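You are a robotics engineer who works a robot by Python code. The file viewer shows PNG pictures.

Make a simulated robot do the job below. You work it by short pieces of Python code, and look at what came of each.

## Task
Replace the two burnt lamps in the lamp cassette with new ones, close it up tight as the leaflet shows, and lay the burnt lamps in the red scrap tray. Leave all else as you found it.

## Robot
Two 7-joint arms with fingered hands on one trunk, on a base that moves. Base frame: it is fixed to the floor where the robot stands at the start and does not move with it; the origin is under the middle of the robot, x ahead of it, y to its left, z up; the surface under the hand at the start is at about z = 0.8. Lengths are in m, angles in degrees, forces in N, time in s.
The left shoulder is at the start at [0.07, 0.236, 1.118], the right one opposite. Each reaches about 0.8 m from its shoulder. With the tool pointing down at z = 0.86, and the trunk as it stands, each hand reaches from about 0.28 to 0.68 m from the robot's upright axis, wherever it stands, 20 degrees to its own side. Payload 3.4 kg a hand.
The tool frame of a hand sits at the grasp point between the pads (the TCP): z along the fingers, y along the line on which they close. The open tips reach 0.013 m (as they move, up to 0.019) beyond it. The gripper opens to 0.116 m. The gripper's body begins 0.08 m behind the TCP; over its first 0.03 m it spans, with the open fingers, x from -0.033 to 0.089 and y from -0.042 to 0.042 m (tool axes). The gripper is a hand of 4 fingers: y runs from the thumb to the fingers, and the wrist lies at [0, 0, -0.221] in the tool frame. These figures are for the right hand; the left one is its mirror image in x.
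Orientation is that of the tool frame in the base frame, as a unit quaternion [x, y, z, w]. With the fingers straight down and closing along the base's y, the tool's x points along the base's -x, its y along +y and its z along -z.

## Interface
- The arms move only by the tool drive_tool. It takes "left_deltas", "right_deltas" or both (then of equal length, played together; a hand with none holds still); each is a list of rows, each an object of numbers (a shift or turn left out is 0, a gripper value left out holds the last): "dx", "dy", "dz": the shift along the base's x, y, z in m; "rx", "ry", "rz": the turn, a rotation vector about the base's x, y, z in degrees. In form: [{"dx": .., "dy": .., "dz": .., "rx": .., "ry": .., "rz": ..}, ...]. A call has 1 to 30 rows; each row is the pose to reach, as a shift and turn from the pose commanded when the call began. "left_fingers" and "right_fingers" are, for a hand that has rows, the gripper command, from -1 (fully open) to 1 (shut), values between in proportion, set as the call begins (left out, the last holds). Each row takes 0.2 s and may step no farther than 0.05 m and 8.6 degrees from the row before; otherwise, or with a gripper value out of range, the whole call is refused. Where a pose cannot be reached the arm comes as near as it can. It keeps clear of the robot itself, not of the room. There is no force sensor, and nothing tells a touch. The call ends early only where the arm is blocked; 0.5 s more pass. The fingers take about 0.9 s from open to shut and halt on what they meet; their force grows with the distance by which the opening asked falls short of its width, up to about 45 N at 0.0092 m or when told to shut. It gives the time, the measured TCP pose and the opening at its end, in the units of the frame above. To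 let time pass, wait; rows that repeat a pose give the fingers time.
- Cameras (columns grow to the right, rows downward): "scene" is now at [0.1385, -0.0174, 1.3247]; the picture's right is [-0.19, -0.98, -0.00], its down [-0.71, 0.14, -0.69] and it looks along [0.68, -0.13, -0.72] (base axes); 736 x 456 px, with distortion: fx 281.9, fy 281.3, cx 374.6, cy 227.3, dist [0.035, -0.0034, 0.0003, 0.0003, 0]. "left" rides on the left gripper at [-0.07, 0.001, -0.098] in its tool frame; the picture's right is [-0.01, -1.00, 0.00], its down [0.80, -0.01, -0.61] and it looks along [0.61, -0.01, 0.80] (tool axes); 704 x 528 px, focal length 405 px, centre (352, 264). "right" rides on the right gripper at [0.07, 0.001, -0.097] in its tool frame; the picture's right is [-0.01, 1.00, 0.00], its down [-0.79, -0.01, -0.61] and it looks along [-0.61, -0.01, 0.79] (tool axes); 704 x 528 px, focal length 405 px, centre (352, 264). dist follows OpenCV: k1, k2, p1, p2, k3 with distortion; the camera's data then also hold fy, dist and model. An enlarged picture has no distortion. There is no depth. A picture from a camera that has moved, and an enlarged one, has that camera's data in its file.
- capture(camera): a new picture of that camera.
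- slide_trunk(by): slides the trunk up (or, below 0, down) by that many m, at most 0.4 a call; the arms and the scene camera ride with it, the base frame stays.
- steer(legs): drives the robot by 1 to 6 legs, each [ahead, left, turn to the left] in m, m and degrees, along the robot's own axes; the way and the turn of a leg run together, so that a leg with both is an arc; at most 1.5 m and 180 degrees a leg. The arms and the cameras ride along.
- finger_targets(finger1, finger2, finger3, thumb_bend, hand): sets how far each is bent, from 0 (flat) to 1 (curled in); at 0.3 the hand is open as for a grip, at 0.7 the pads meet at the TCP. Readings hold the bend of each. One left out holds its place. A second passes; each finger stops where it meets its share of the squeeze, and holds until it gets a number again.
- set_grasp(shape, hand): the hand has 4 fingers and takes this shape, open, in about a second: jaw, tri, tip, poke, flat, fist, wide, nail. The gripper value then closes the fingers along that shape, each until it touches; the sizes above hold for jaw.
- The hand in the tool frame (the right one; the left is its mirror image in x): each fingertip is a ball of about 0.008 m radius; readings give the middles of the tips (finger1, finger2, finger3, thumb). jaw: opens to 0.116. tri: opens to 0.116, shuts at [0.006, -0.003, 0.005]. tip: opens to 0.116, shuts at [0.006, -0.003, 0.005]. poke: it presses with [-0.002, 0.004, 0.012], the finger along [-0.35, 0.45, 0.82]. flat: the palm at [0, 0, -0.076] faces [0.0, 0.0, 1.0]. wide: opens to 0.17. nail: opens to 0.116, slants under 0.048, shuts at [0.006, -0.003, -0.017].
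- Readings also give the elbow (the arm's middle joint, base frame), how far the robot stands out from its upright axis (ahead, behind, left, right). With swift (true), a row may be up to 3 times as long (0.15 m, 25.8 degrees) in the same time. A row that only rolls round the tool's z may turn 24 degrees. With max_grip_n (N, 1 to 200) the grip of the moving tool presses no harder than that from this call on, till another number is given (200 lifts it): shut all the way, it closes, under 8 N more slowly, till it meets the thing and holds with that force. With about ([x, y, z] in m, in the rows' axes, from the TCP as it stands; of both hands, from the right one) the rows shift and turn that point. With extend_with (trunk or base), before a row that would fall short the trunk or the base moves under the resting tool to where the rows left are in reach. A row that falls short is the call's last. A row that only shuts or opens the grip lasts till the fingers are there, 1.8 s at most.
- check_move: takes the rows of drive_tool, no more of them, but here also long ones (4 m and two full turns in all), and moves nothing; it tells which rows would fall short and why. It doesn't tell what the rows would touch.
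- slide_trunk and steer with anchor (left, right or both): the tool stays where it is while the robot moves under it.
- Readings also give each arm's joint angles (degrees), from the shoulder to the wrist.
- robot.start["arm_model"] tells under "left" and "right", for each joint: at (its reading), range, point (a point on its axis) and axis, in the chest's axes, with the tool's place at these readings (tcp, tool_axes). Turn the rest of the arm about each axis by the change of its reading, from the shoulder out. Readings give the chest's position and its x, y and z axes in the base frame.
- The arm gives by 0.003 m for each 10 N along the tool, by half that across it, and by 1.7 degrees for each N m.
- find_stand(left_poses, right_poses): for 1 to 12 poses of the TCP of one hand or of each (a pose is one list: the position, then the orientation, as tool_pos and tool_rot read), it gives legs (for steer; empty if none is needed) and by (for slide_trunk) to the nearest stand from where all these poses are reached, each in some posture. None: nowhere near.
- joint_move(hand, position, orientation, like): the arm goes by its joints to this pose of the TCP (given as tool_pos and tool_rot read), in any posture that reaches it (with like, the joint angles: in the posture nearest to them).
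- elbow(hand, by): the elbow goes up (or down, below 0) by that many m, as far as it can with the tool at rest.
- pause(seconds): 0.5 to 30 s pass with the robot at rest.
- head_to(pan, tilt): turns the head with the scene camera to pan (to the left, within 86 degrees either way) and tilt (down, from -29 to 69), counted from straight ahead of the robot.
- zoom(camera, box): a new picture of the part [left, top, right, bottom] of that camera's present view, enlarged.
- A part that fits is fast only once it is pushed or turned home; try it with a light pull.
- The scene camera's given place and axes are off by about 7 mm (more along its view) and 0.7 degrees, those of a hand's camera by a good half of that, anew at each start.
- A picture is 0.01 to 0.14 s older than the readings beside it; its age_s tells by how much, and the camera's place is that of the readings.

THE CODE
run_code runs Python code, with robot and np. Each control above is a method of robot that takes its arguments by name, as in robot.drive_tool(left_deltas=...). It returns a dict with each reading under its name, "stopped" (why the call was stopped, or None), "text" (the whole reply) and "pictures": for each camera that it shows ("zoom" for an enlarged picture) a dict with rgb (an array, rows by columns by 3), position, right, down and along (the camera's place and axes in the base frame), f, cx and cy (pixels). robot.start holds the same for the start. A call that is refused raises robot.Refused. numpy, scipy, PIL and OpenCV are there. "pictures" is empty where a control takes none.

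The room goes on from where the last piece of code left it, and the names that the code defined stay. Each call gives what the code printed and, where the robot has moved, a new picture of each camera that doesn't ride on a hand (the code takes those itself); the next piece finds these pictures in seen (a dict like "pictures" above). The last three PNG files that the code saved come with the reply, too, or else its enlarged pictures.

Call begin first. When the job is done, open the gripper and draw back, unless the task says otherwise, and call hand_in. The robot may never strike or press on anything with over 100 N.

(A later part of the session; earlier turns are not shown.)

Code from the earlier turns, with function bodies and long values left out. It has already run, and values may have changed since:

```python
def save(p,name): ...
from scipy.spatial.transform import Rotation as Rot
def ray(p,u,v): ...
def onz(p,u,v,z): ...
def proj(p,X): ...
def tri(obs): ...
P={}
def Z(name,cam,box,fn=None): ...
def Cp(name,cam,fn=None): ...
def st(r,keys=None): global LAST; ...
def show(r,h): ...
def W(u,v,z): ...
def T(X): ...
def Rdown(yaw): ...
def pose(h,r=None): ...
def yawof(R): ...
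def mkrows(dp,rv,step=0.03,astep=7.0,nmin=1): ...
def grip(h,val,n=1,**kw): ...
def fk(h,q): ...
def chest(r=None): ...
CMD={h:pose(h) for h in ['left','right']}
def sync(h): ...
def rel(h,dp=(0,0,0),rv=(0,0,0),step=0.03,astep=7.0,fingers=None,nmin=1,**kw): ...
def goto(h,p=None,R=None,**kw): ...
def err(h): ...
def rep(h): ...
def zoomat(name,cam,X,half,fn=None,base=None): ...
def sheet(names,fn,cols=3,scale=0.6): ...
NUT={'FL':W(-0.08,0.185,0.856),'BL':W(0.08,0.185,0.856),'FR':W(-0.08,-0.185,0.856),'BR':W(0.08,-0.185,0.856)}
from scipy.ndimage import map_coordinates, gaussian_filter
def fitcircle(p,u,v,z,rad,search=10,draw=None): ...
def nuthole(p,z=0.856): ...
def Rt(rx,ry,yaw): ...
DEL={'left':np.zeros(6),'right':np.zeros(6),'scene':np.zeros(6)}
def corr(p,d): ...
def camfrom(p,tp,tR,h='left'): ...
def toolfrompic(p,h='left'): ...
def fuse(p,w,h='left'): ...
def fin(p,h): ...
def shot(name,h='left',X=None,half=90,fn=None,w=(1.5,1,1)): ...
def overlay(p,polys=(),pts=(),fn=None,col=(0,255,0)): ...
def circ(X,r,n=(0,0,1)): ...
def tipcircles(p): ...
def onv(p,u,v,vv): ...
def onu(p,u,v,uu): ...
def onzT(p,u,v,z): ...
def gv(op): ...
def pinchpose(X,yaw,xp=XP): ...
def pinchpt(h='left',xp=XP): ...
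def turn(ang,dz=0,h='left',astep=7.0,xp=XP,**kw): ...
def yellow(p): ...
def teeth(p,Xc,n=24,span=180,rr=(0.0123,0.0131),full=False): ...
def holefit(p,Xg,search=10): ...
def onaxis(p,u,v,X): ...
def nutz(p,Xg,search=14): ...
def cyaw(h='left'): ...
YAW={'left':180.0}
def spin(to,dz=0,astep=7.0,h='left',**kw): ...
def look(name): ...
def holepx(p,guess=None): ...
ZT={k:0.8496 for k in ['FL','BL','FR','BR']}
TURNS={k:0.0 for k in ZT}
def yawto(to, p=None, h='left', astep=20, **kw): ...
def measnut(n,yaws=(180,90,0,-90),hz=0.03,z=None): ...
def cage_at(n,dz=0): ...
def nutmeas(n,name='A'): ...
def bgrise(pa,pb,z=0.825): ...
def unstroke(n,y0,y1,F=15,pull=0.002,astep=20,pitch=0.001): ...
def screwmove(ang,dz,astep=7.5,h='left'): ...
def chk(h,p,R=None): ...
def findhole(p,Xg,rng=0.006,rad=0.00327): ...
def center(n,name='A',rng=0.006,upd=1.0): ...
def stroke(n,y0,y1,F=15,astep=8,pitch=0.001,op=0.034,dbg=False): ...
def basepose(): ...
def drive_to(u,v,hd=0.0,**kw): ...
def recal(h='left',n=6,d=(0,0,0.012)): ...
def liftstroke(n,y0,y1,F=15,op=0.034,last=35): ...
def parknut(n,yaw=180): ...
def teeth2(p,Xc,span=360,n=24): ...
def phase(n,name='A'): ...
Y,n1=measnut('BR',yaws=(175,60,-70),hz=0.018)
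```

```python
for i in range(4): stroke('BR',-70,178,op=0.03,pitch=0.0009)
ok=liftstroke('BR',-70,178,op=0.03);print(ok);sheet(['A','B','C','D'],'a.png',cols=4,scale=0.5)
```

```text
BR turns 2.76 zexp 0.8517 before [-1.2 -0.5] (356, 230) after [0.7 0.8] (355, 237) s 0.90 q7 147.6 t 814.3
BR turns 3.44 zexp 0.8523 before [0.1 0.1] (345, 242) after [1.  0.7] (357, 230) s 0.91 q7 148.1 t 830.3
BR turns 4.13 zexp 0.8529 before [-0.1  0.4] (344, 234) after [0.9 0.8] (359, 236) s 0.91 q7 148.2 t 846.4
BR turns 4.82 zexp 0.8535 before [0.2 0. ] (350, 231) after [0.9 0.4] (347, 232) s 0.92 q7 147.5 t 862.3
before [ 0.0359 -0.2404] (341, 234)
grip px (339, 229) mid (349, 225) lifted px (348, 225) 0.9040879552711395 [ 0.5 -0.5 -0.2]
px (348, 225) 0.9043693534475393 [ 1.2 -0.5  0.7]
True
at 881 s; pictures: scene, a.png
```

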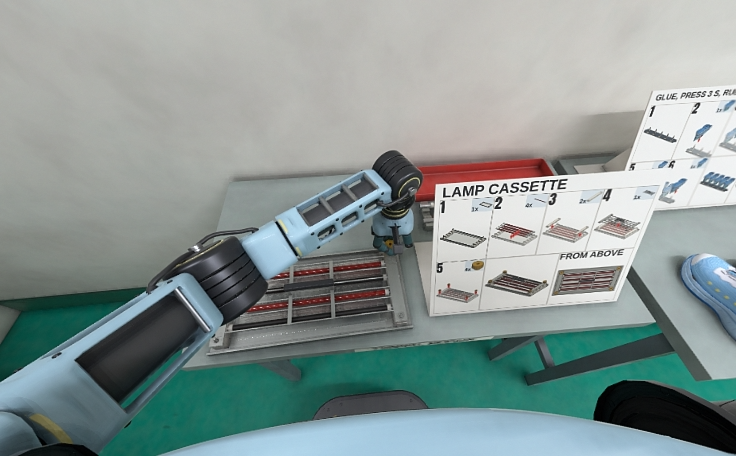

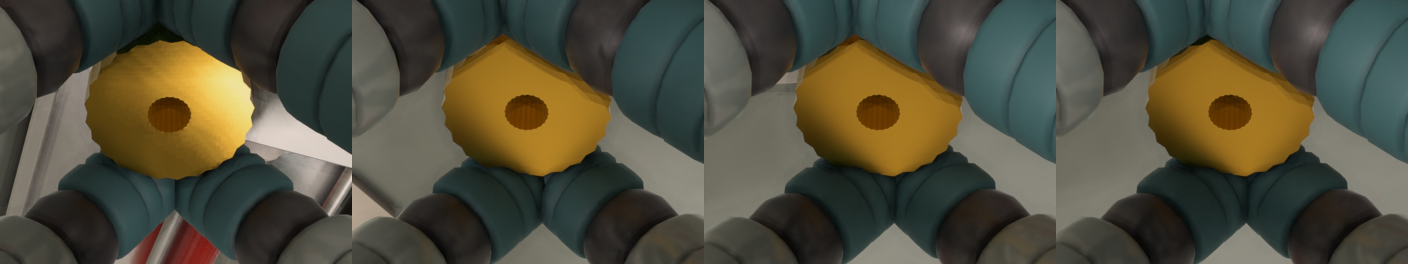

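```python
parknut('BR')
goto('left',W(0.14,0.03,0.93));yawto(90);grip('left',-1)
goto('left',W(-0.008,0.0,0.92));rep('left')
shot('hd1',fn='b.png')
goto('left',W(0.13,0.0,0.97));yawto(180);rep('left')
shot('bk1',fn='c.png')
```

```text
left T [0.1401 0.0305 0.8155] rpy [ -0.3   0.  180. ] err mm [0.1 0.5 0.8] [ 0.34 -0.03 -0.01] open 0.0002 q [47.8, 22.1, -59.2, 70.9, -130.2, 87.2, 129.3] t 888.0
[348.114 223.377   0.003   0.835] [350.172 224.137   0.003   0.839]
0.0286
0.0282
BR parked at [0.1395 0.0337 0.816 ] 0.003383269748772638 0.7271000143654757
left T [-0.006   0.0009  0.9212] rpy [-0.2 -0.1 90.2] err mm [2.  0.9 1.2] [ 0.06 -0.25  0.19] open 0.116 q [51.0, 39.3, -67.3, 119.0, -118.0, 100.2, 71.5] t 896.8
left T [ 0.1316 -0.0003  0.9701] rpy [ -0.2  -0.2 180. ] err mm [ 1.6 -0.3  0.1] [ 0.25  0.21 -0.01] open 0.116 q [63.0, 24.7, -60.6, 85.5, -116.4, 104.0, 141.2] t 900.1
at 900 s; pictures: scene, a.png, b.png, c.png
```

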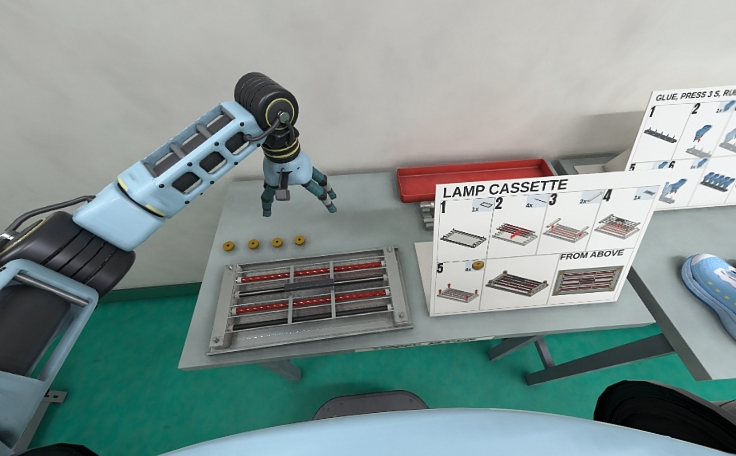

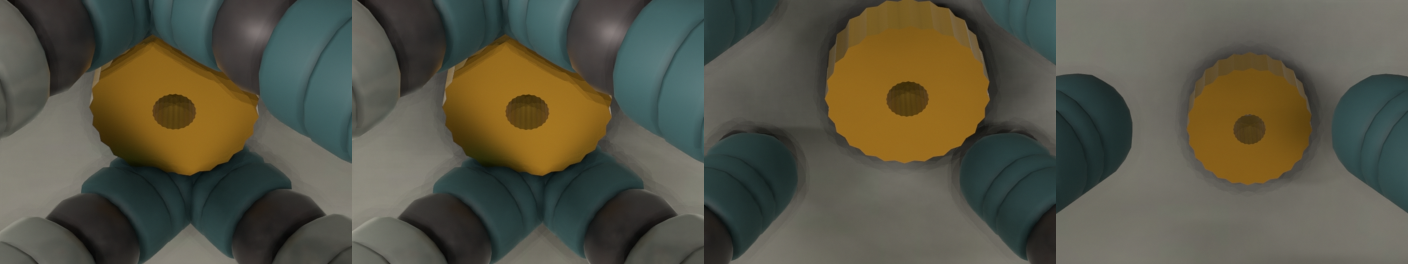

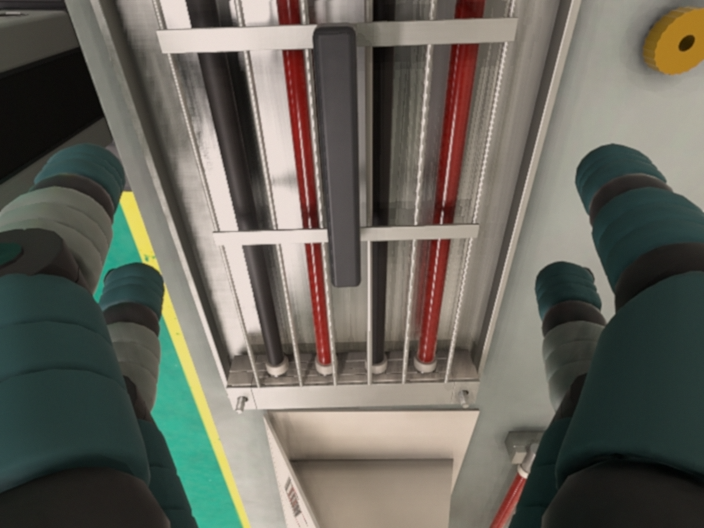

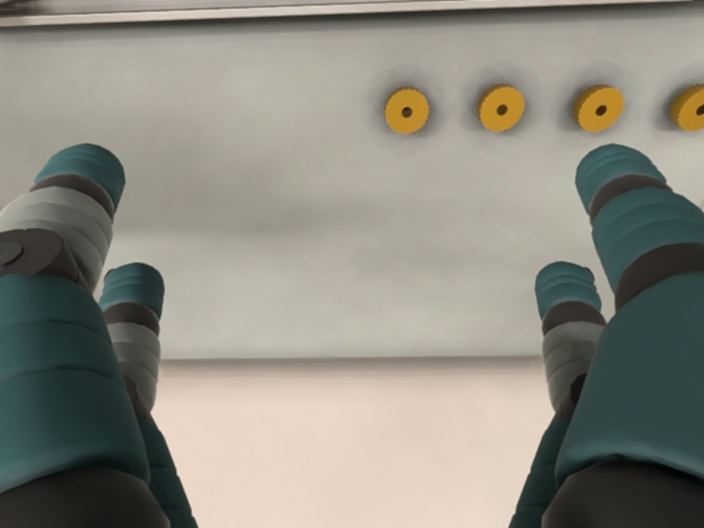

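```python
print(onzT(P['bk1'],350,357,0.8),onzT(P['bk1'],520,355,0.8))
print('handle ends',onzT(P['hd1'],334,33,0.8727),onzT(P['hd1'],347,286,0.8727))
def P7(p,R): return [float(x) for x in np.r_[p,R.as_quat()]]
poses=[P7(W(-0.009,-0.006,0.87),Rdown(90)),P7(W(-0.009,-0.006,0.92),Rdown(90)),P7(W(0.268,-0.015,0.92),Rdown(90)),P7(W(0.268,-0.015,0.84),Rdown(90)),P7(W(-0.015,0.179,0.828),Rdown(0)),P7(W(-0.004,-0.19,0.828),Rdown(180)),P7(W(0.135,-0.11,0.812),Rdown(90)),P7(W(-0.063,0,0.82),Rdown(90))]
r=robot.find_stand(left_poses=poses);print(r['text'])
```

```text
[ 0.3778 -0.0011  0.8   ] [0.3762 0.1643 0.8   ]
handle ends [-0.0113  0.045   0.8727] [-0.008  -0.054   0.8727]
legs: [[0.225, 0.0, 0.0]]
by: 0.1
at 900 s; pictures: scene
```

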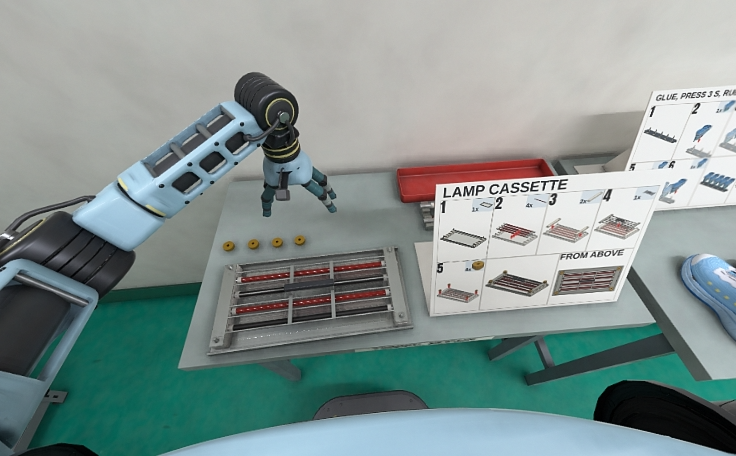

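```python
c1=corr(P['c1'],DEL['left']);c2=corr(P['c2'],DEL['left'])
for (a,b) in [((368,257),(382,240)),((455,257),(476,240))]:
    print('column edge',[T(onz(c2,*b,z))-[-0.466,-0.003,0] for z in (0.25,0.35)])
print('upper column',T(tri([(c1,417,396),(c2,448,396)])[0])-[-0.466,-0.003,0])
S=seen['scene']
for n,(u,v) in dict(t2corner=(700,378),t1FR=(653,323),trayBL=(397,168),trayFL=(401,194),trayBR=(546,158)).items(): print(n,onzT(S,u,v,0.8 if n[1] in '12' else 0.838))
goto('left',W(0.02,0.0,0.95));yawto(90)
drive_to(-0.315,-0.13);recal();YAW['left']=90.;goto('left',None,Rdown(90));rep('left')
for p in [W(-0.009,-0.006,0.87),W(0.268,-0.015,0.84),W(0.268,-0.015,0.92),W(-0.015,0.179,0.828),W(-0.004,-0.19,0.828),W(-0.063,0,0.82)]: chk('left',p)
```

```text
column edge [array([-0.06  ,  0.1118,  0.25  ]), array([0.0068, 0.122 , 0.35  ])]
column edge [array([-0.0605, -0.1013,  0.25  ]), array([ 0.0064, -0.0631,  0.35  ])]
upper column [-0.0718  0.0405  0.6511]
t2corner [-0.2292 -0.748   0.8   ]
t1FR [-0.1244 -0.73    0.8   ]
trayBL [ 0.3641 -0.2437  0.838 ]
trayFL [ 0.2605 -0.2405  0.838 ]
trayBR [ 0.3615 -0.6985  0.838 ]
base (array([-0.3152, -0.1305]), -0.20000000000000107) None
recal [-0.1  0.3  0.1] [ 0.29 -0.09 -0.1 ] [0.7 0.9 0.6]
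left T [ 0.0851 -0.0198  0.9505] rpy [-0.1 -0.4 90.1] err mm [-0.4 -1.1  0.4] [ 0.4  -0.11  0.11] open 0.116 q [60.6, 38.8, -70.3, 114.6, -110.7, 99.5, 70.5] t 909.7
every row is in reach
left fingertips at the last pose, as now bent (base frame): [[0.527, -0.088, 0.865], [0.533, -0.126, 0.865], [0.663, -0.105, 0.865], [0.657, -0.068, 0.865]]
every row is in reach
left fingertips at the last pose, as now bent (base frame): [[0.801, -0.052, 0.835], [0.808, -0.09, 0.835], [0.938, -0.069, 0.835], [0.932, -0.032, 0.835]]
every row is in reach
left fingertips at the last pose, as now bent (base frame): [[0.801, -0.052, 0.915], [0.808, -0.09, 0.915], [0.938, -0.069, 0.915], [0.932, -0.032, 0.915]]
every row is in reach
left fingertips at the last pose, as now bent (base frame): [[0.491, 0.093, 0.823], [0.497, 0.056, 0.823], [0.627, 0.077, 0.823], [0.621, 0.114, 0.823]]
every row is in reach
left fingertips at the last pose, as now bent (base frame): [[0.561, -0.269, 0.823], [0.567, -0.307, 0.823], [0.698, -0.285, 0.823], [0.692, -0.249, 0.823]]
every row is in reach
left fingertips at the last pose, as now bent (base frame): [[0.472, -0.091, 0.815], [0.478, -0.129, 0.815], [0.609, -0.107, 0.815], [0.603, -0.071, 0.815]]
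at 910 s; pictures: scene
```

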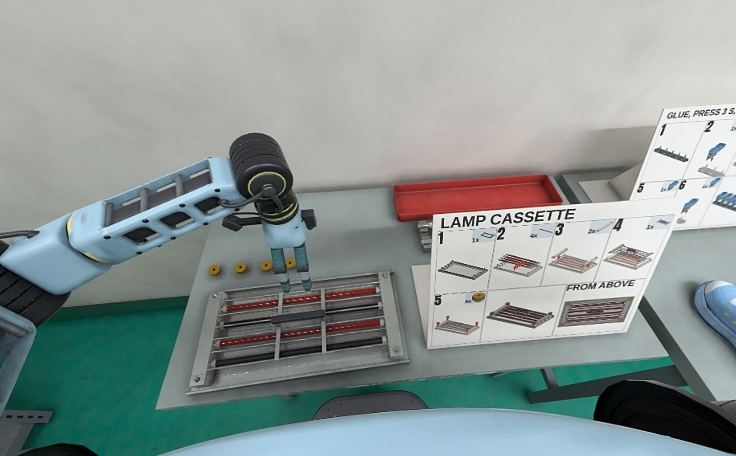

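```python
CA=1.68
def setyaw(y,**kw): yawto(y,astep=kw.pop('astep',12),**kw)
setyaw(90+CA);goto('left',W(-0.0095,-0.005,0.905),fingers=gv(0.04))
p=shot('hd2');overlay(p,[np.array([W(-0.0095+a*0.006+b*-0.0015,-0.005+b*0.05,0.8727) for a,b in [(-1,-1),(1,-1),(1,1),(-1,1),(-1,-1)]])],fn='a.png')
goto('left',W(-0.0095,-0.005,0.8695),step=0.01);rep('left')
p=shot('hd3');overlay(p,tipcircles(p),fn='b.png')
```

```text
left T [-0.0085 -0.0064  0.869 ] rpy [-0.1  0.1 91.6] err mm [ 1.  -1.4 -0.5] [-0.09 -0.08 -0.11] open 0.0394 q [47.5, 47.4, -78.9, 129.1, -125.0, 91.0, 80.4] t 913.3
at 913 s; pictures: scene, a.png, b.png
```

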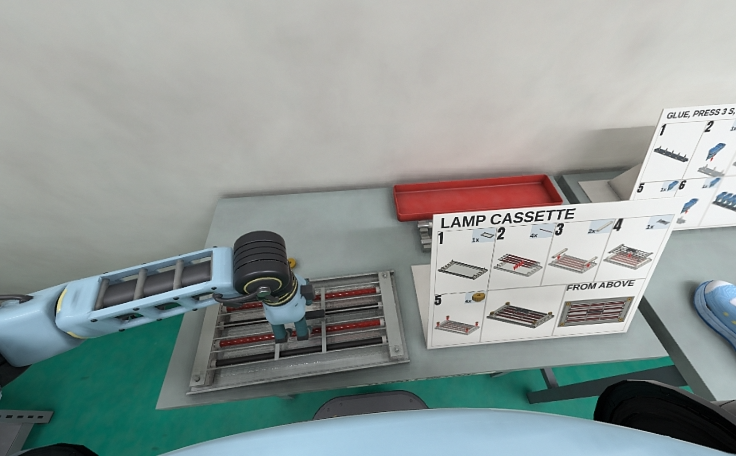

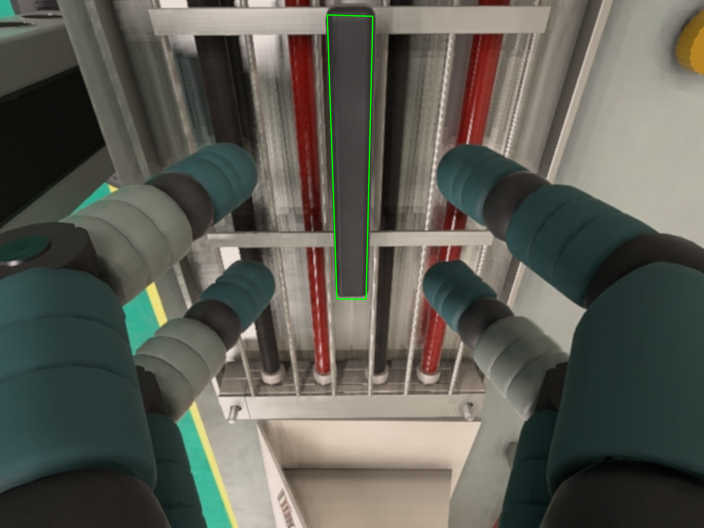

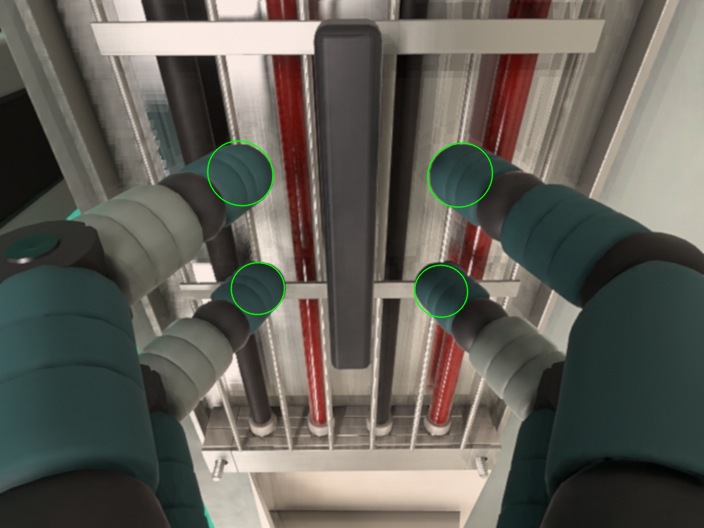

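```python
r=grip('left',1,max_grip_n=25);print(r['left_fingertips'],r['left_opening']);shot('gd0')
GUARD_HOME=CMD['left']
rel('left',(0,0,0.006),nmin=4);shot('gd1');rep('left')
rel('left',(0,0,0.014),nmin=6);shot('gd2');rep('left');print(LAST['left_fingertips'])
sheet(['gd0','gd1','gd2'],'a.png',scale=0.7)
Z('sc','scene',[175,255,425,405],'b.png')
```

```text
[[-0.0198, 0.0115, 0.0045], [0.0189, 0.0127, 0.0038], [0.0194, -0.0118, 0.0044], [-0.0175, -0.0111, 0.0035]] 0.0095
left T [-0.009  -0.0049  0.8746] rpy [ 0.   0.2 91.6] err mm [ 0.5  0.1 -0.9] [-0.16  0.01 -0.11] open 0.0097 q [47.7, 47.8, -78.5, 129.9, -124.4, 91.5, 80.4] t 916.4
left T [-0.0091 -0.0052  0.89  ] rpy [ 0.1  0.1 91.6] err mm [ 0.4 -0.2  0.5] [-0.08  0.09 -0.11] open 0.0097 q [48.9, 47.9, -77.0, 131.5, -122.3, 93.5, 81.3] t 918.2
[[-0.0198, 0.0115, 0.0045], [0.0189, 0.0127, 0.0038], [0.0194, -0.0118, 0.0044], [-0.0175, -0.0111, 0.0035]]
at 918 s; pictures: scene, a.png, b.png
```

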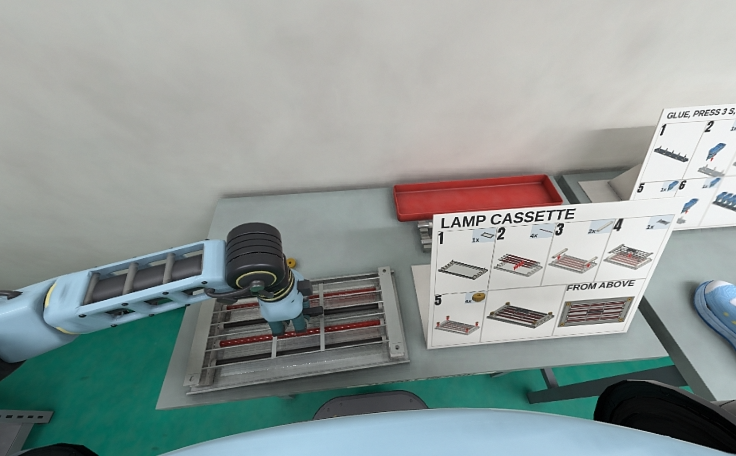

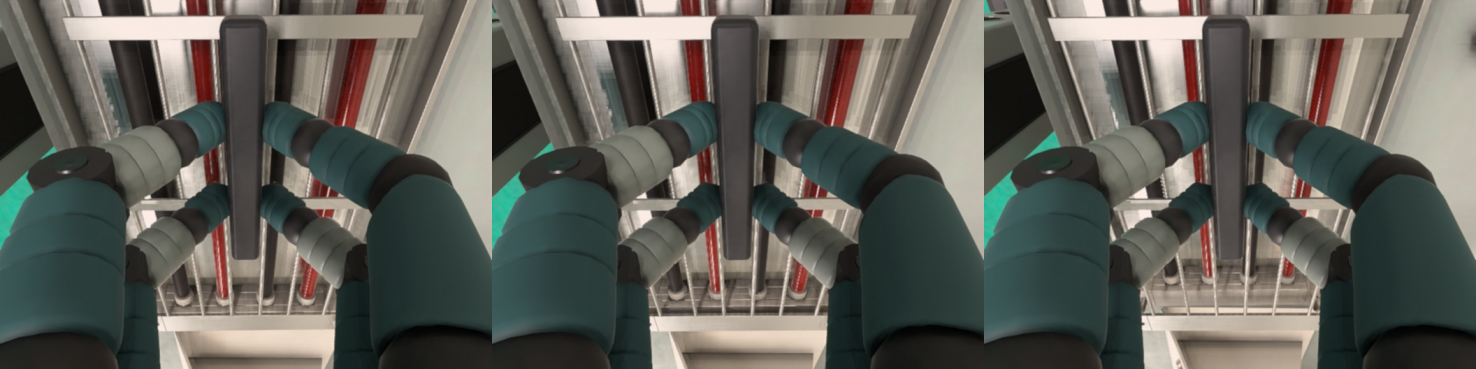

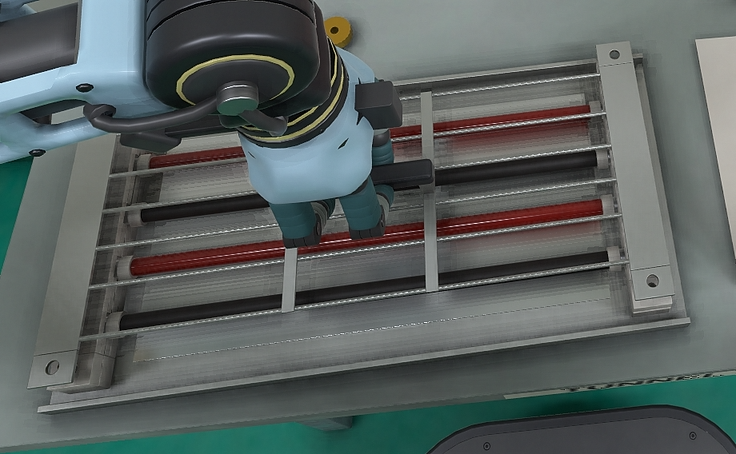

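```python
goto('left',W(-0.0095,-0.005,0.91),step=0.01)
goto('left',W(0.268,-0.005,0.91),step=0.02);rep('left');shot('gd3')
goto('left',W(0.268,-0.005,0.85),step=0.015);shot('gd4')
goto('left',W(0.268,-0.005,0.840),step=0.003);shot('gd5');rep('left');print(LAST['left_fingertips'])
sheet(['gd3','gd4','gd5'],'a.png',scale=0.7)
Z('sc','scene',[190,170,430,300],'b.png')
```

```text
left T [ 0.2672 -0.005   0.9098] rpy [ 0.2  0.1 91.6] err mm [-0.8 -0.  -0.2] [-0.15  0.17 -0.11] open 0.0097 q [69.0, 16.7, -71.1, 56.8, -113.4, 89.0, 38.8] t 922.8
left T [ 0.2679 -0.0061  0.8403] rpy [ 0.2  0.1 91.6] err mm [-0.1 -1.1  0.3] [-0.15  0.17 -0.11] open 0.0096 q [64.5, 11.8, -73.5, 45.7, -115.3, 80.1, 34.3] t 925.9
[[-0.0198, 0.0115, 0.0045], [0.0189, 0.0127, 0.0038], [0.0184, -0.0106, 0.0041], [-0.0175, -0.0111, 0.0035]]
at 926 s; pictures: scene, a.png, b.png
```

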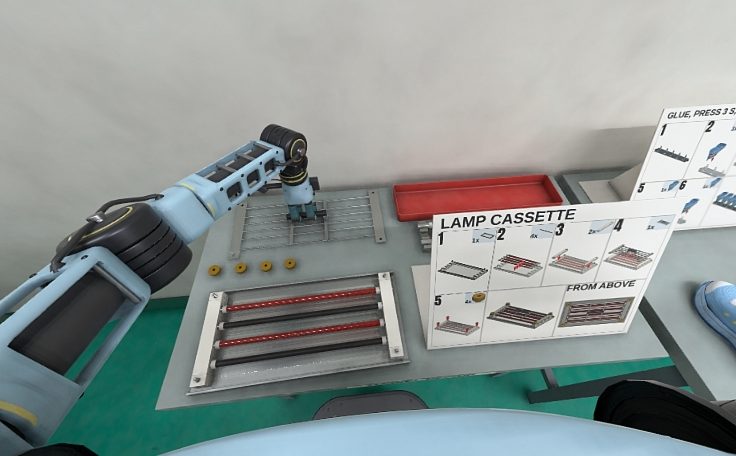

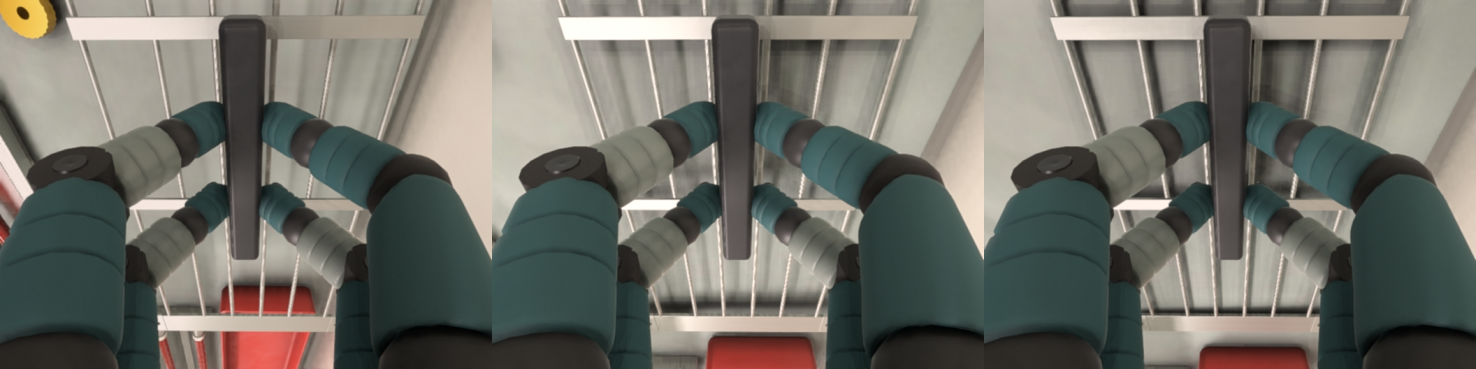

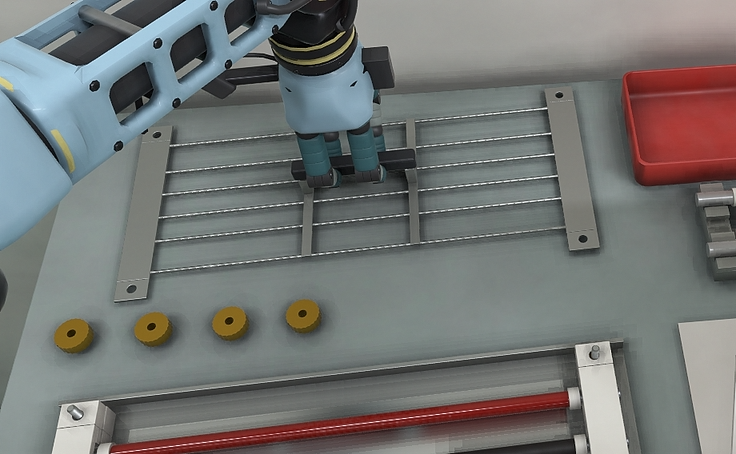

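```python
rel('left',(0,0,-0.001));grip('left',gv(0.04));GUARD_PARK=CMD['left'];shot('gd6')
rel('left',(0,0,0.04),step=0.015);shot('gd7')
goto('left',W(0.2,0.08,0.92));goto('left',W(0.03,0.18,0.90),fingers=-1);setyaw(180+CA)
goto('left',W(-0.015,0.179,0.90));rep('left');shot('bl1',fn='b.png')
goto('left',W(0.085,0.179,0.88));shot('bl2',fn='c.png')
sheet(['gd6','gd7'],'a.png',cols=2,scale=0.7)
```

```text
left T [-0.0158  0.1796  0.9011] rpy [  -0.1    0.2 -178.3] err mm [-0.8  0.6  1.1] [ 0.1  -0.24  0.04] open 0.1154 q [39.2, 90.2, -65.6, 136.7, -110.0, 72.1, 141.7] t 935.9
at 937 s; pictures: scene, b.png, c.png, a.png
```

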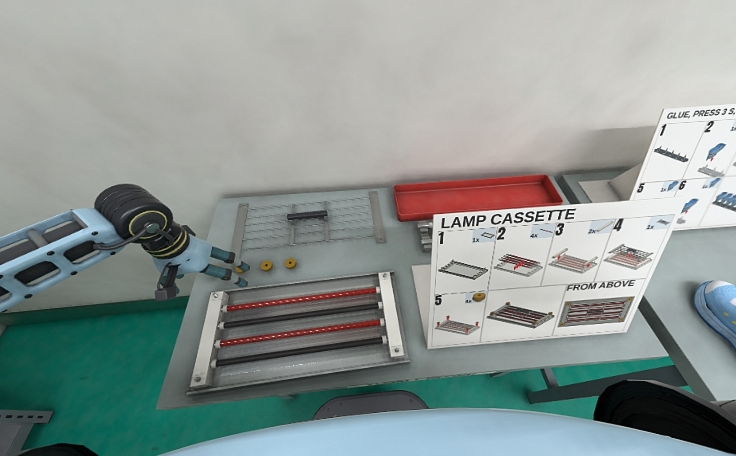

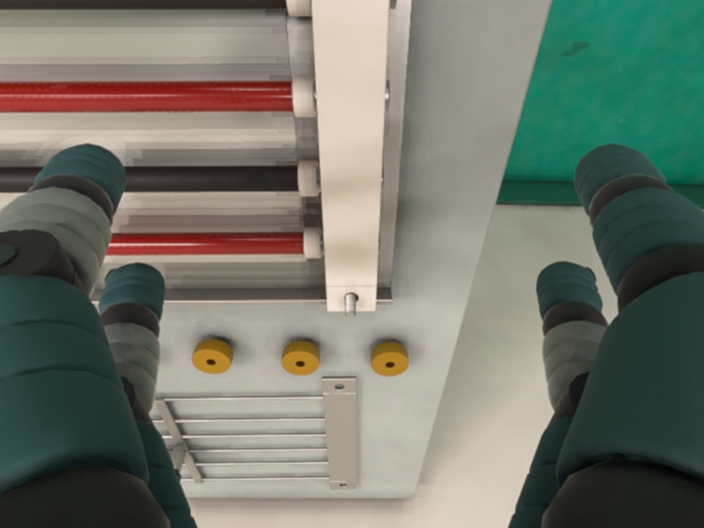

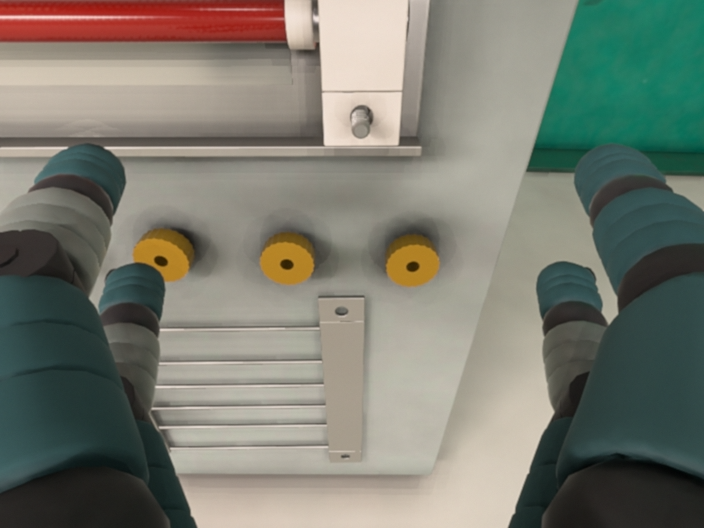

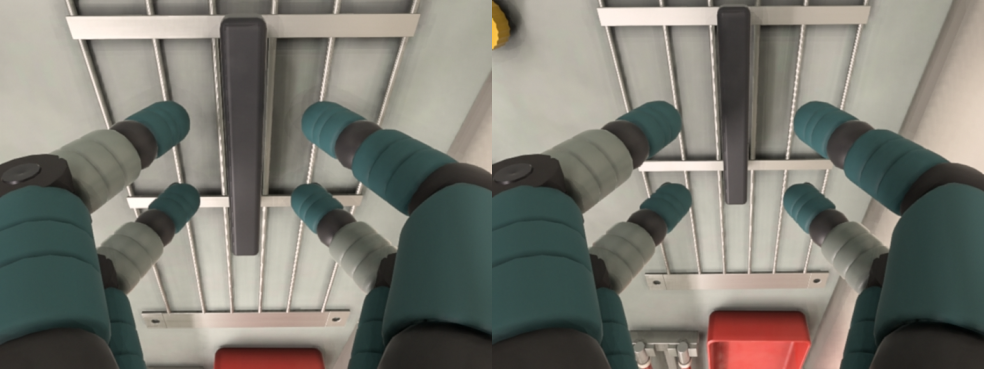

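```python
b1,b2=P['bl1'],P['bl2']
print('bar corners',onzT(b1,327,311,0.8302),onzT(b1,376,311,0.8302),onzT(b2,324,146,0.8302),onzT(b2,400,146,0.8302),onzT(b1,312,2,0.8302),onzT(b1,389,2,0.8302))
print('tri',T(tri([(b1,327,311),(b2,324,146)])[0]),T(tri([(b1,376,311),(b2,400,146)])[0]))
print('lamps',[onzT(b1,u,v,0.818) for u,v in [(303,97),(309,178),(312,243)]],onzT(b2,300,20,0.818))
print('collar dia',onzT(b1,303,77,0.818)-onzT(b1,303,117,0.818),'tube',onzT(b1,200,82,0.818)-onzT(b1,200,111,0.818))
print('table left edge',onzT(b1,550,5,0.8),onzT(b1,415,497,0.8),'base plate',onzT(b2,420,155,0.812))
goto('left',W(0.065,0.181,0.875));p=shot('stBL',X=W(0.065,0.181,0.835),half=70,fn='a.png')
goto('left',W(-0.06,0.178,0.885));p=shot('stFL',X=W(-0.095,0.176,0.835),half=70,fn='b.png');rep('left')
```

```text
bar corners [0.0762 0.169  0.8302] [0.0756 0.1958 0.8302] [0.0764 0.1694 0.8302] [0.0757 0.1964 0.8302] [-0.0661  0.1652  0.8302] [-0.0668  0.1911  0.8302]
tri [0.0765 0.1692 0.8299] [0.0756 0.1961 0.8302]
lamps [array([-0.0322,  0.1596,  0.818 ]), array([0.0036, 0.1608, 0.818 ]), array([0.0398, 0.1611, 0.818 ])] [0.0393 0.1615 0.818 ]
collar dia [-0.0157  0.0007  0.    ] tube [-0.0114  0.0022  0.    ]
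table left edge [-0.0655  0.2582  0.8   ] [0.3711 0.2574 0.8   ] base plate [0.086  0.2074 0.812 ]
left T [-0.059   0.1774  0.8837] rpy [  -0.1    0.2 -178.3] err mm [ 1.  -0.6 -1.3] [ 0.1  -0.24  0.04] open 0.1154 q [36.0, 95.7, -71.2, 142.8, -116.8, 65.8, 145.9] t 939.6
at 940 s; pictures: scene, a.png, b.png
```

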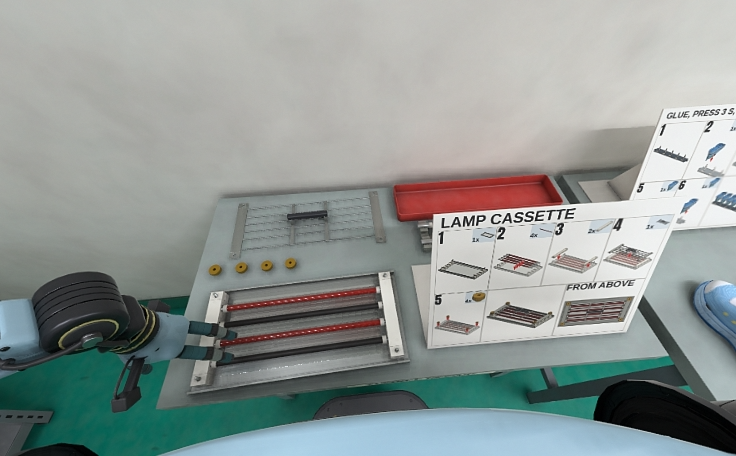

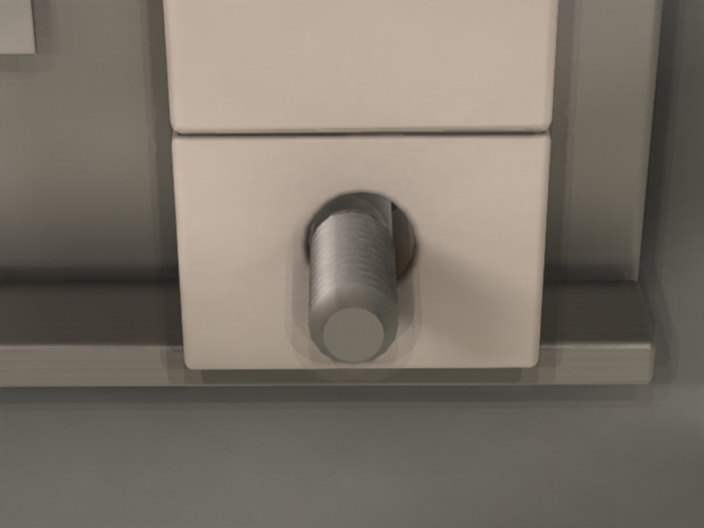

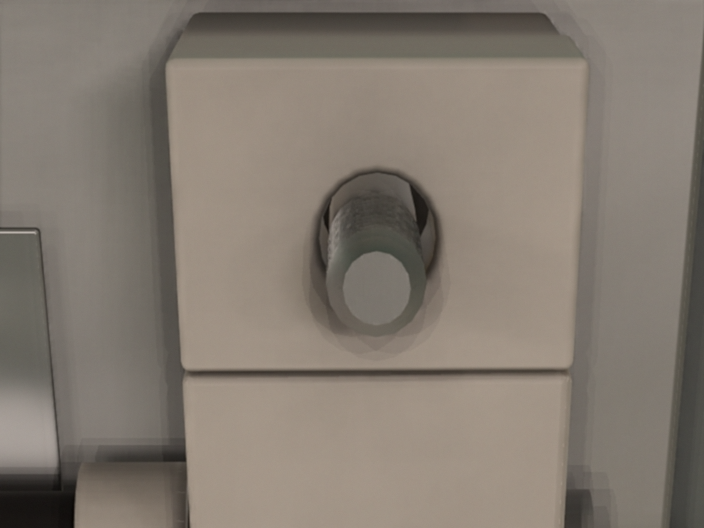

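```python
print('studs',onzT(P['stBL'],353,335,0.844),onzT(P['stFL'],377,287,0.844),'holes',onzT(P['stBL'],361,241,0.8302),onzT(P['stFL'],378,232,0.8302))
RC=Rot.from_euler('z',CA,degrees=True)
def Wc(c,du,dv,z): return W(*(np.r_[c[:2],0]+RC.apply([du,dv,0]))[:2],z)
BLc=np.array([-0.0147,0.180])
goto('left',Wc(BLc,0.018,0,0.87),fingers=gv(0.042))
goto('left',Wc(BLc,0.018,0,0.842),step=0.01);shot('A')
goto('left',Wc(BLc,0.018,0,0.8295),step=0.004);rep('left')
p=shot('B',X=Wc(BLc,0.018,0,0.83),half=220);overlay(p,tipcircles(p),fn='a.png')
```

```text
studs [0.0657 0.1812 0.844 ] [-0.0955  0.1776  0.844 ] holes [0.0654 0.1818 0.8302] [-0.096   0.1778  0.8302]
left T [0.0025 0.1803 0.8303] rpy [  -0.1    0.1 -178.3] err mm [-0.8 -0.3  0.8] [ 0.11 -0.12  0.04] open 0.0413 q [34.8, 79.8, -70.2, 124.6, -118.7, 67.4, 140.9] t 943.5
at 943 s; pictures: scene, a.png
```

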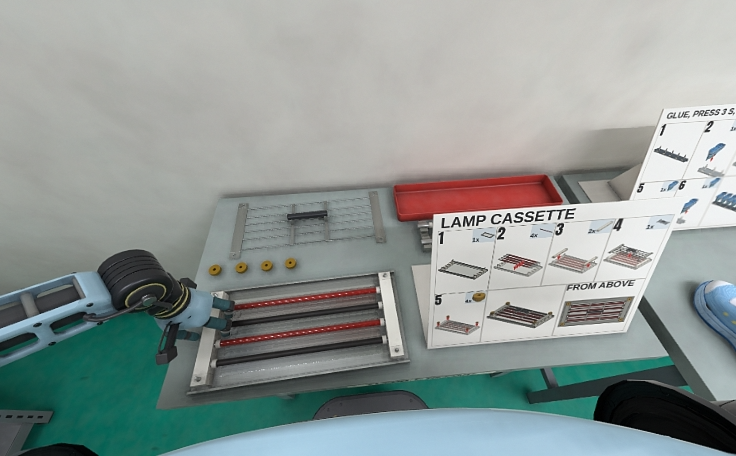

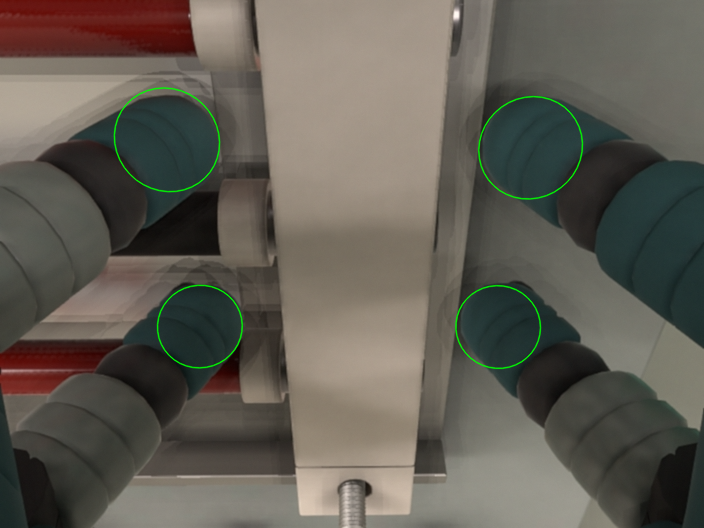

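```python
r=grip('left',1,max_grip_n=12);print(r['left_fingertips'],r['left_opening']);shot('lb0');rep('left')
BARL_HOME=CMD['left']
rel('left',(0,0,0.006),nmin=4);shot('lb1');rep('left')
rel('left',(0,0,0.012),nmin=6);shot('lb2');rep('left');print(LAST['left_fingertips'])
sheet(['lb0','lb1','lb2'],'a.png',scale=0.7)
Z('sc','scene',[150,275,330,405],'b.png')
```

```text
[[-0.0183, 0.0176, 0.0041], [0.019, 0.0181, 0.0049], [0.0186, -0.0177, 0.0055], [-0.0182, -0.0178, 0.0041]] 0.0218
left T [0.0023 0.1802 0.8298] rpy [  -0.1    0.1 -178.3] err mm [-1.  -0.3  0.3] [ 0.11 -0.12  0.04] open 0.0218 q [34.7, 79.8, -70.3, 124.6, -118.8, 67.3, 141.0] t 945.1
left T [0.0037 0.1804 0.8353] rpy [  -0.1    0.1 -178.3] err mm [ 0.4 -0.2 -0.2] [ 0.11 -0.12  0.04] open 0.0218 q [35.1, 80.4, -69.8, 125.2, -118.1, 67.7, 140.8] t 946.3
left T [0.0033 0.1797 0.8472] rpy [  -0.1    0.1 -178.3] err mm [-0.  -0.8 -0.3] [ 0.11 -0.12  0.04] open 0.0218 q [35.9, 81.8, -68.7, 127.0, -116.5, 69.0, 140.7] t 947.9
[[-0.0183, 0.0176, 0.0041], [0.019, 0.0181, 0.0049], [0.0186, -0.0177, 0.0055], [-0.0182, -0.0178, 0.0041]]
at 948 s; pictures: scene, a.png, b.png
```

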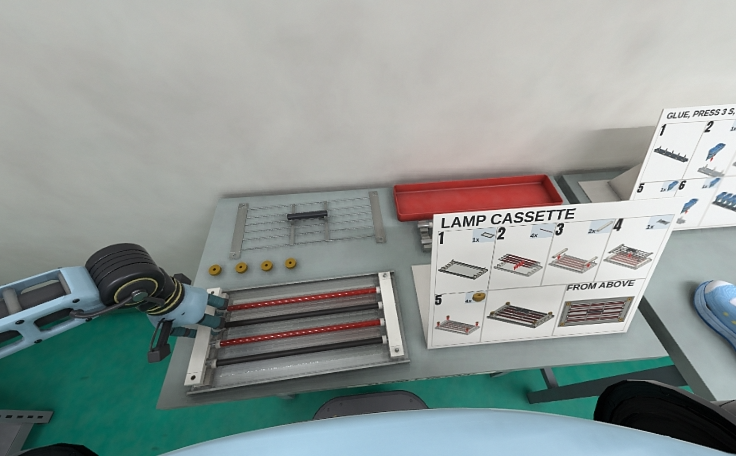

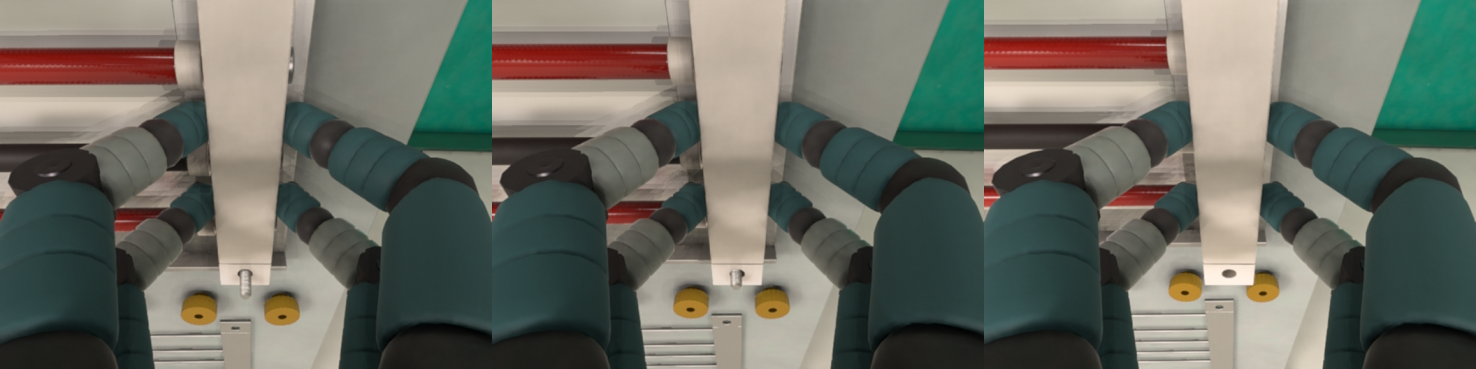

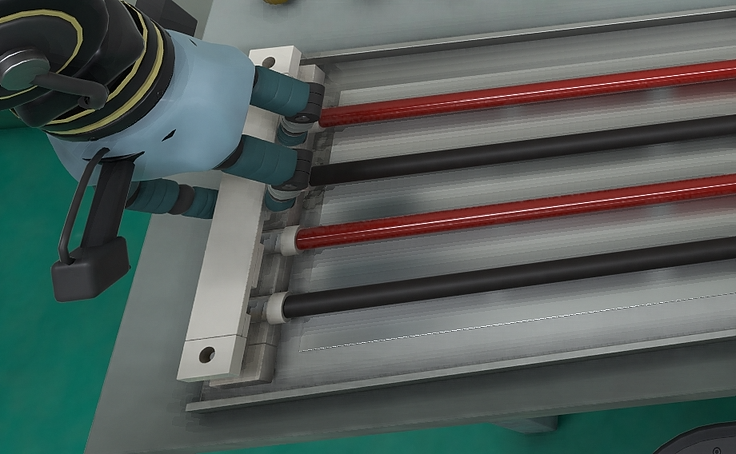

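```python
rel('left',(0,0,0.022),nmin=6);shot('lb3')
c=T(CMD['left'][0]);goto('left',W(0.015,0.2385,c[2]),step=0.015)
goto('left',W(0.015,0.2385,0.822),step=0.012);shot('lb4')
goto('left',W(0.015,0.2385,0.8138),step=0.003);shot('lb5');rep('left');print(LAST['left_fingertips'])
grip('left',gv(0.034));print(LAST['left_opening']);BARL_PARK=CMD['left'];shot('lb6')
rel('left',(0,0,0.003));print(LAST['left_opening']);rel('left',(0,0,0.05),step=0.012);shot('lb7')
sheet(['lb3','lb4','lb5','lb6','lb7'],'a.png',scale=0.65)
```

```text
left T [0.0147 0.2381 0.8135] rpy [  -0.1    0.1 -178.3] err mm [-0.3 -0.4 -0.3] [ 0.11 -0.12  0.04] open 0.0213 q [32.6, 83.5, -69.1, 115.9, -113.3, 60.8, 129.3] t 953.2
[[-0.0183, 0.0176, 0.0041], [0.019, 0.0181, 0.0049], [0.0186, -0.0177, 0.0055], [-0.0177, -0.0189, 0.0053]]
0.0348
0.0333
at 957 s; pictures: scene, a.png
```

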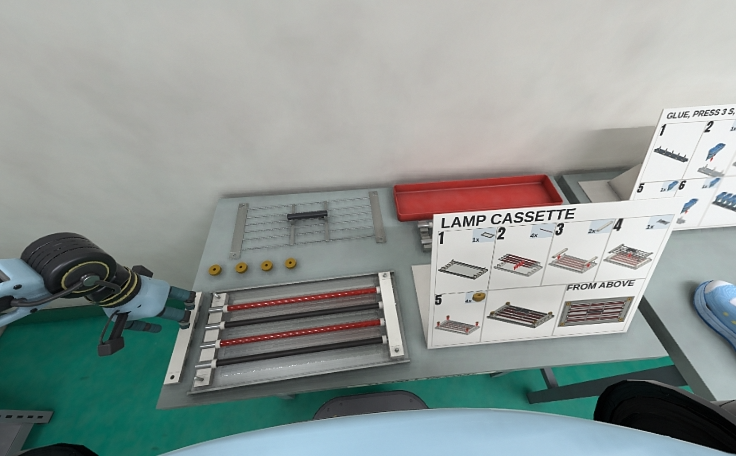

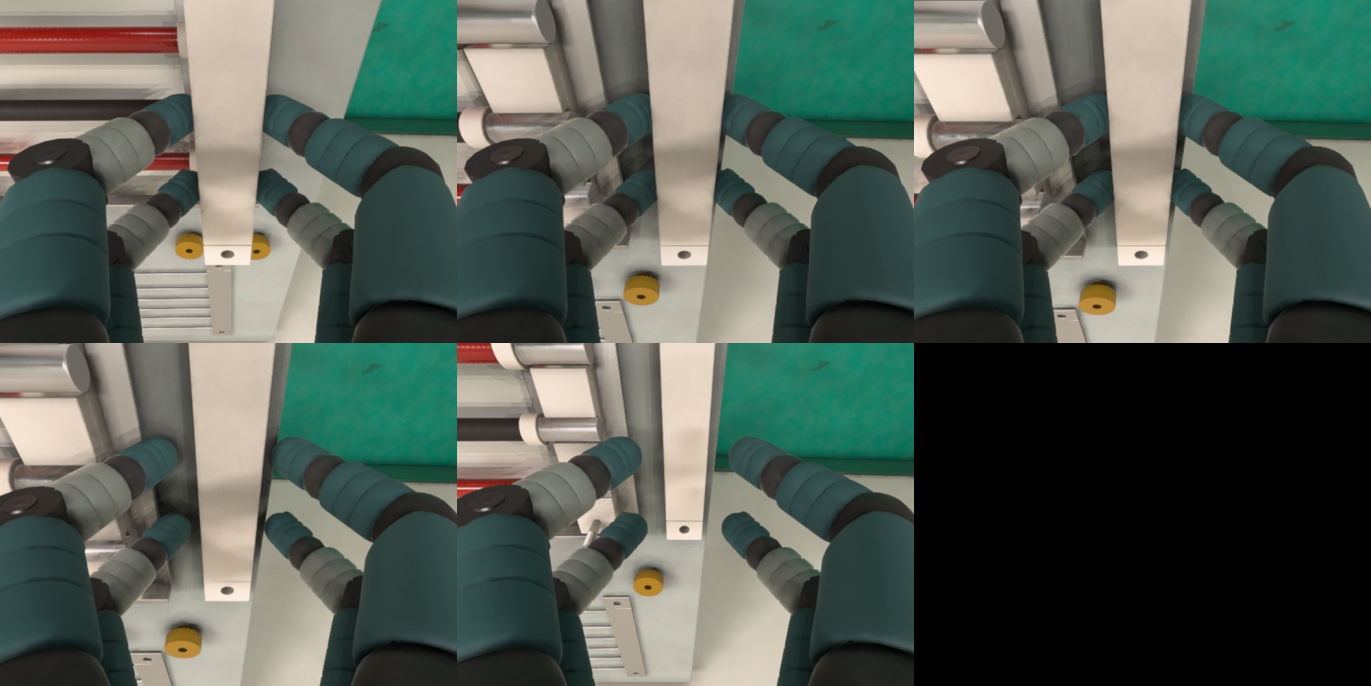

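```python
goto('left',W(0.015,0.2385,0.90));goto('left',W(0.03,-0.10,0.90),fingers=gv(0.04));rep('left')
goto('left',W(0.076,-0.188,0.875),step=0.02);rep('left');p=shot('stBR',X=W(0.076,-0.188,0.835),half=70,fn='a.png')
goto('left',W(-0.05,-0.18,0.885),step=0.02);p=shot('stFR',X=W(-0.084,-0.193,0.835),half=70,fn='b.png');rep('left')
```

```text
left T [ 0.0296 -0.1015  0.9002] rpy [  -0.2    0.  -178.3] err mm [-0.4 -1.5  0.2] [ 0.23 -0.02  0.04] open 0.0387 q [50.3, 23.8, -73.5, 113.5, -124.1, 102.1, 172.6] t 961.0
left T [ 0.0762 -0.1889  0.8745] rpy [  -0.2    0.  -178.3] err mm [ 0.2 -0.9 -0.5] [ 0.23 -0.02  0.04] open 0.0387 q [53.8, 4.7, -76.2, 86.8, -126.9, 96.6, 167.3] t 962.8
left T [-0.0472 -0.1799  0.8845] rpy [  -0.1    0.1 -178.3] err mm [ 2.8  0.1 -0.5] [ 0.11 -0.12  0.04] open 0.0391 q [28.3, 4.4, -69.1, 111.8, -149.1, 115.1, 172.5] t 965.5
at 966 s; pictures: scene, a.png, b.png
```

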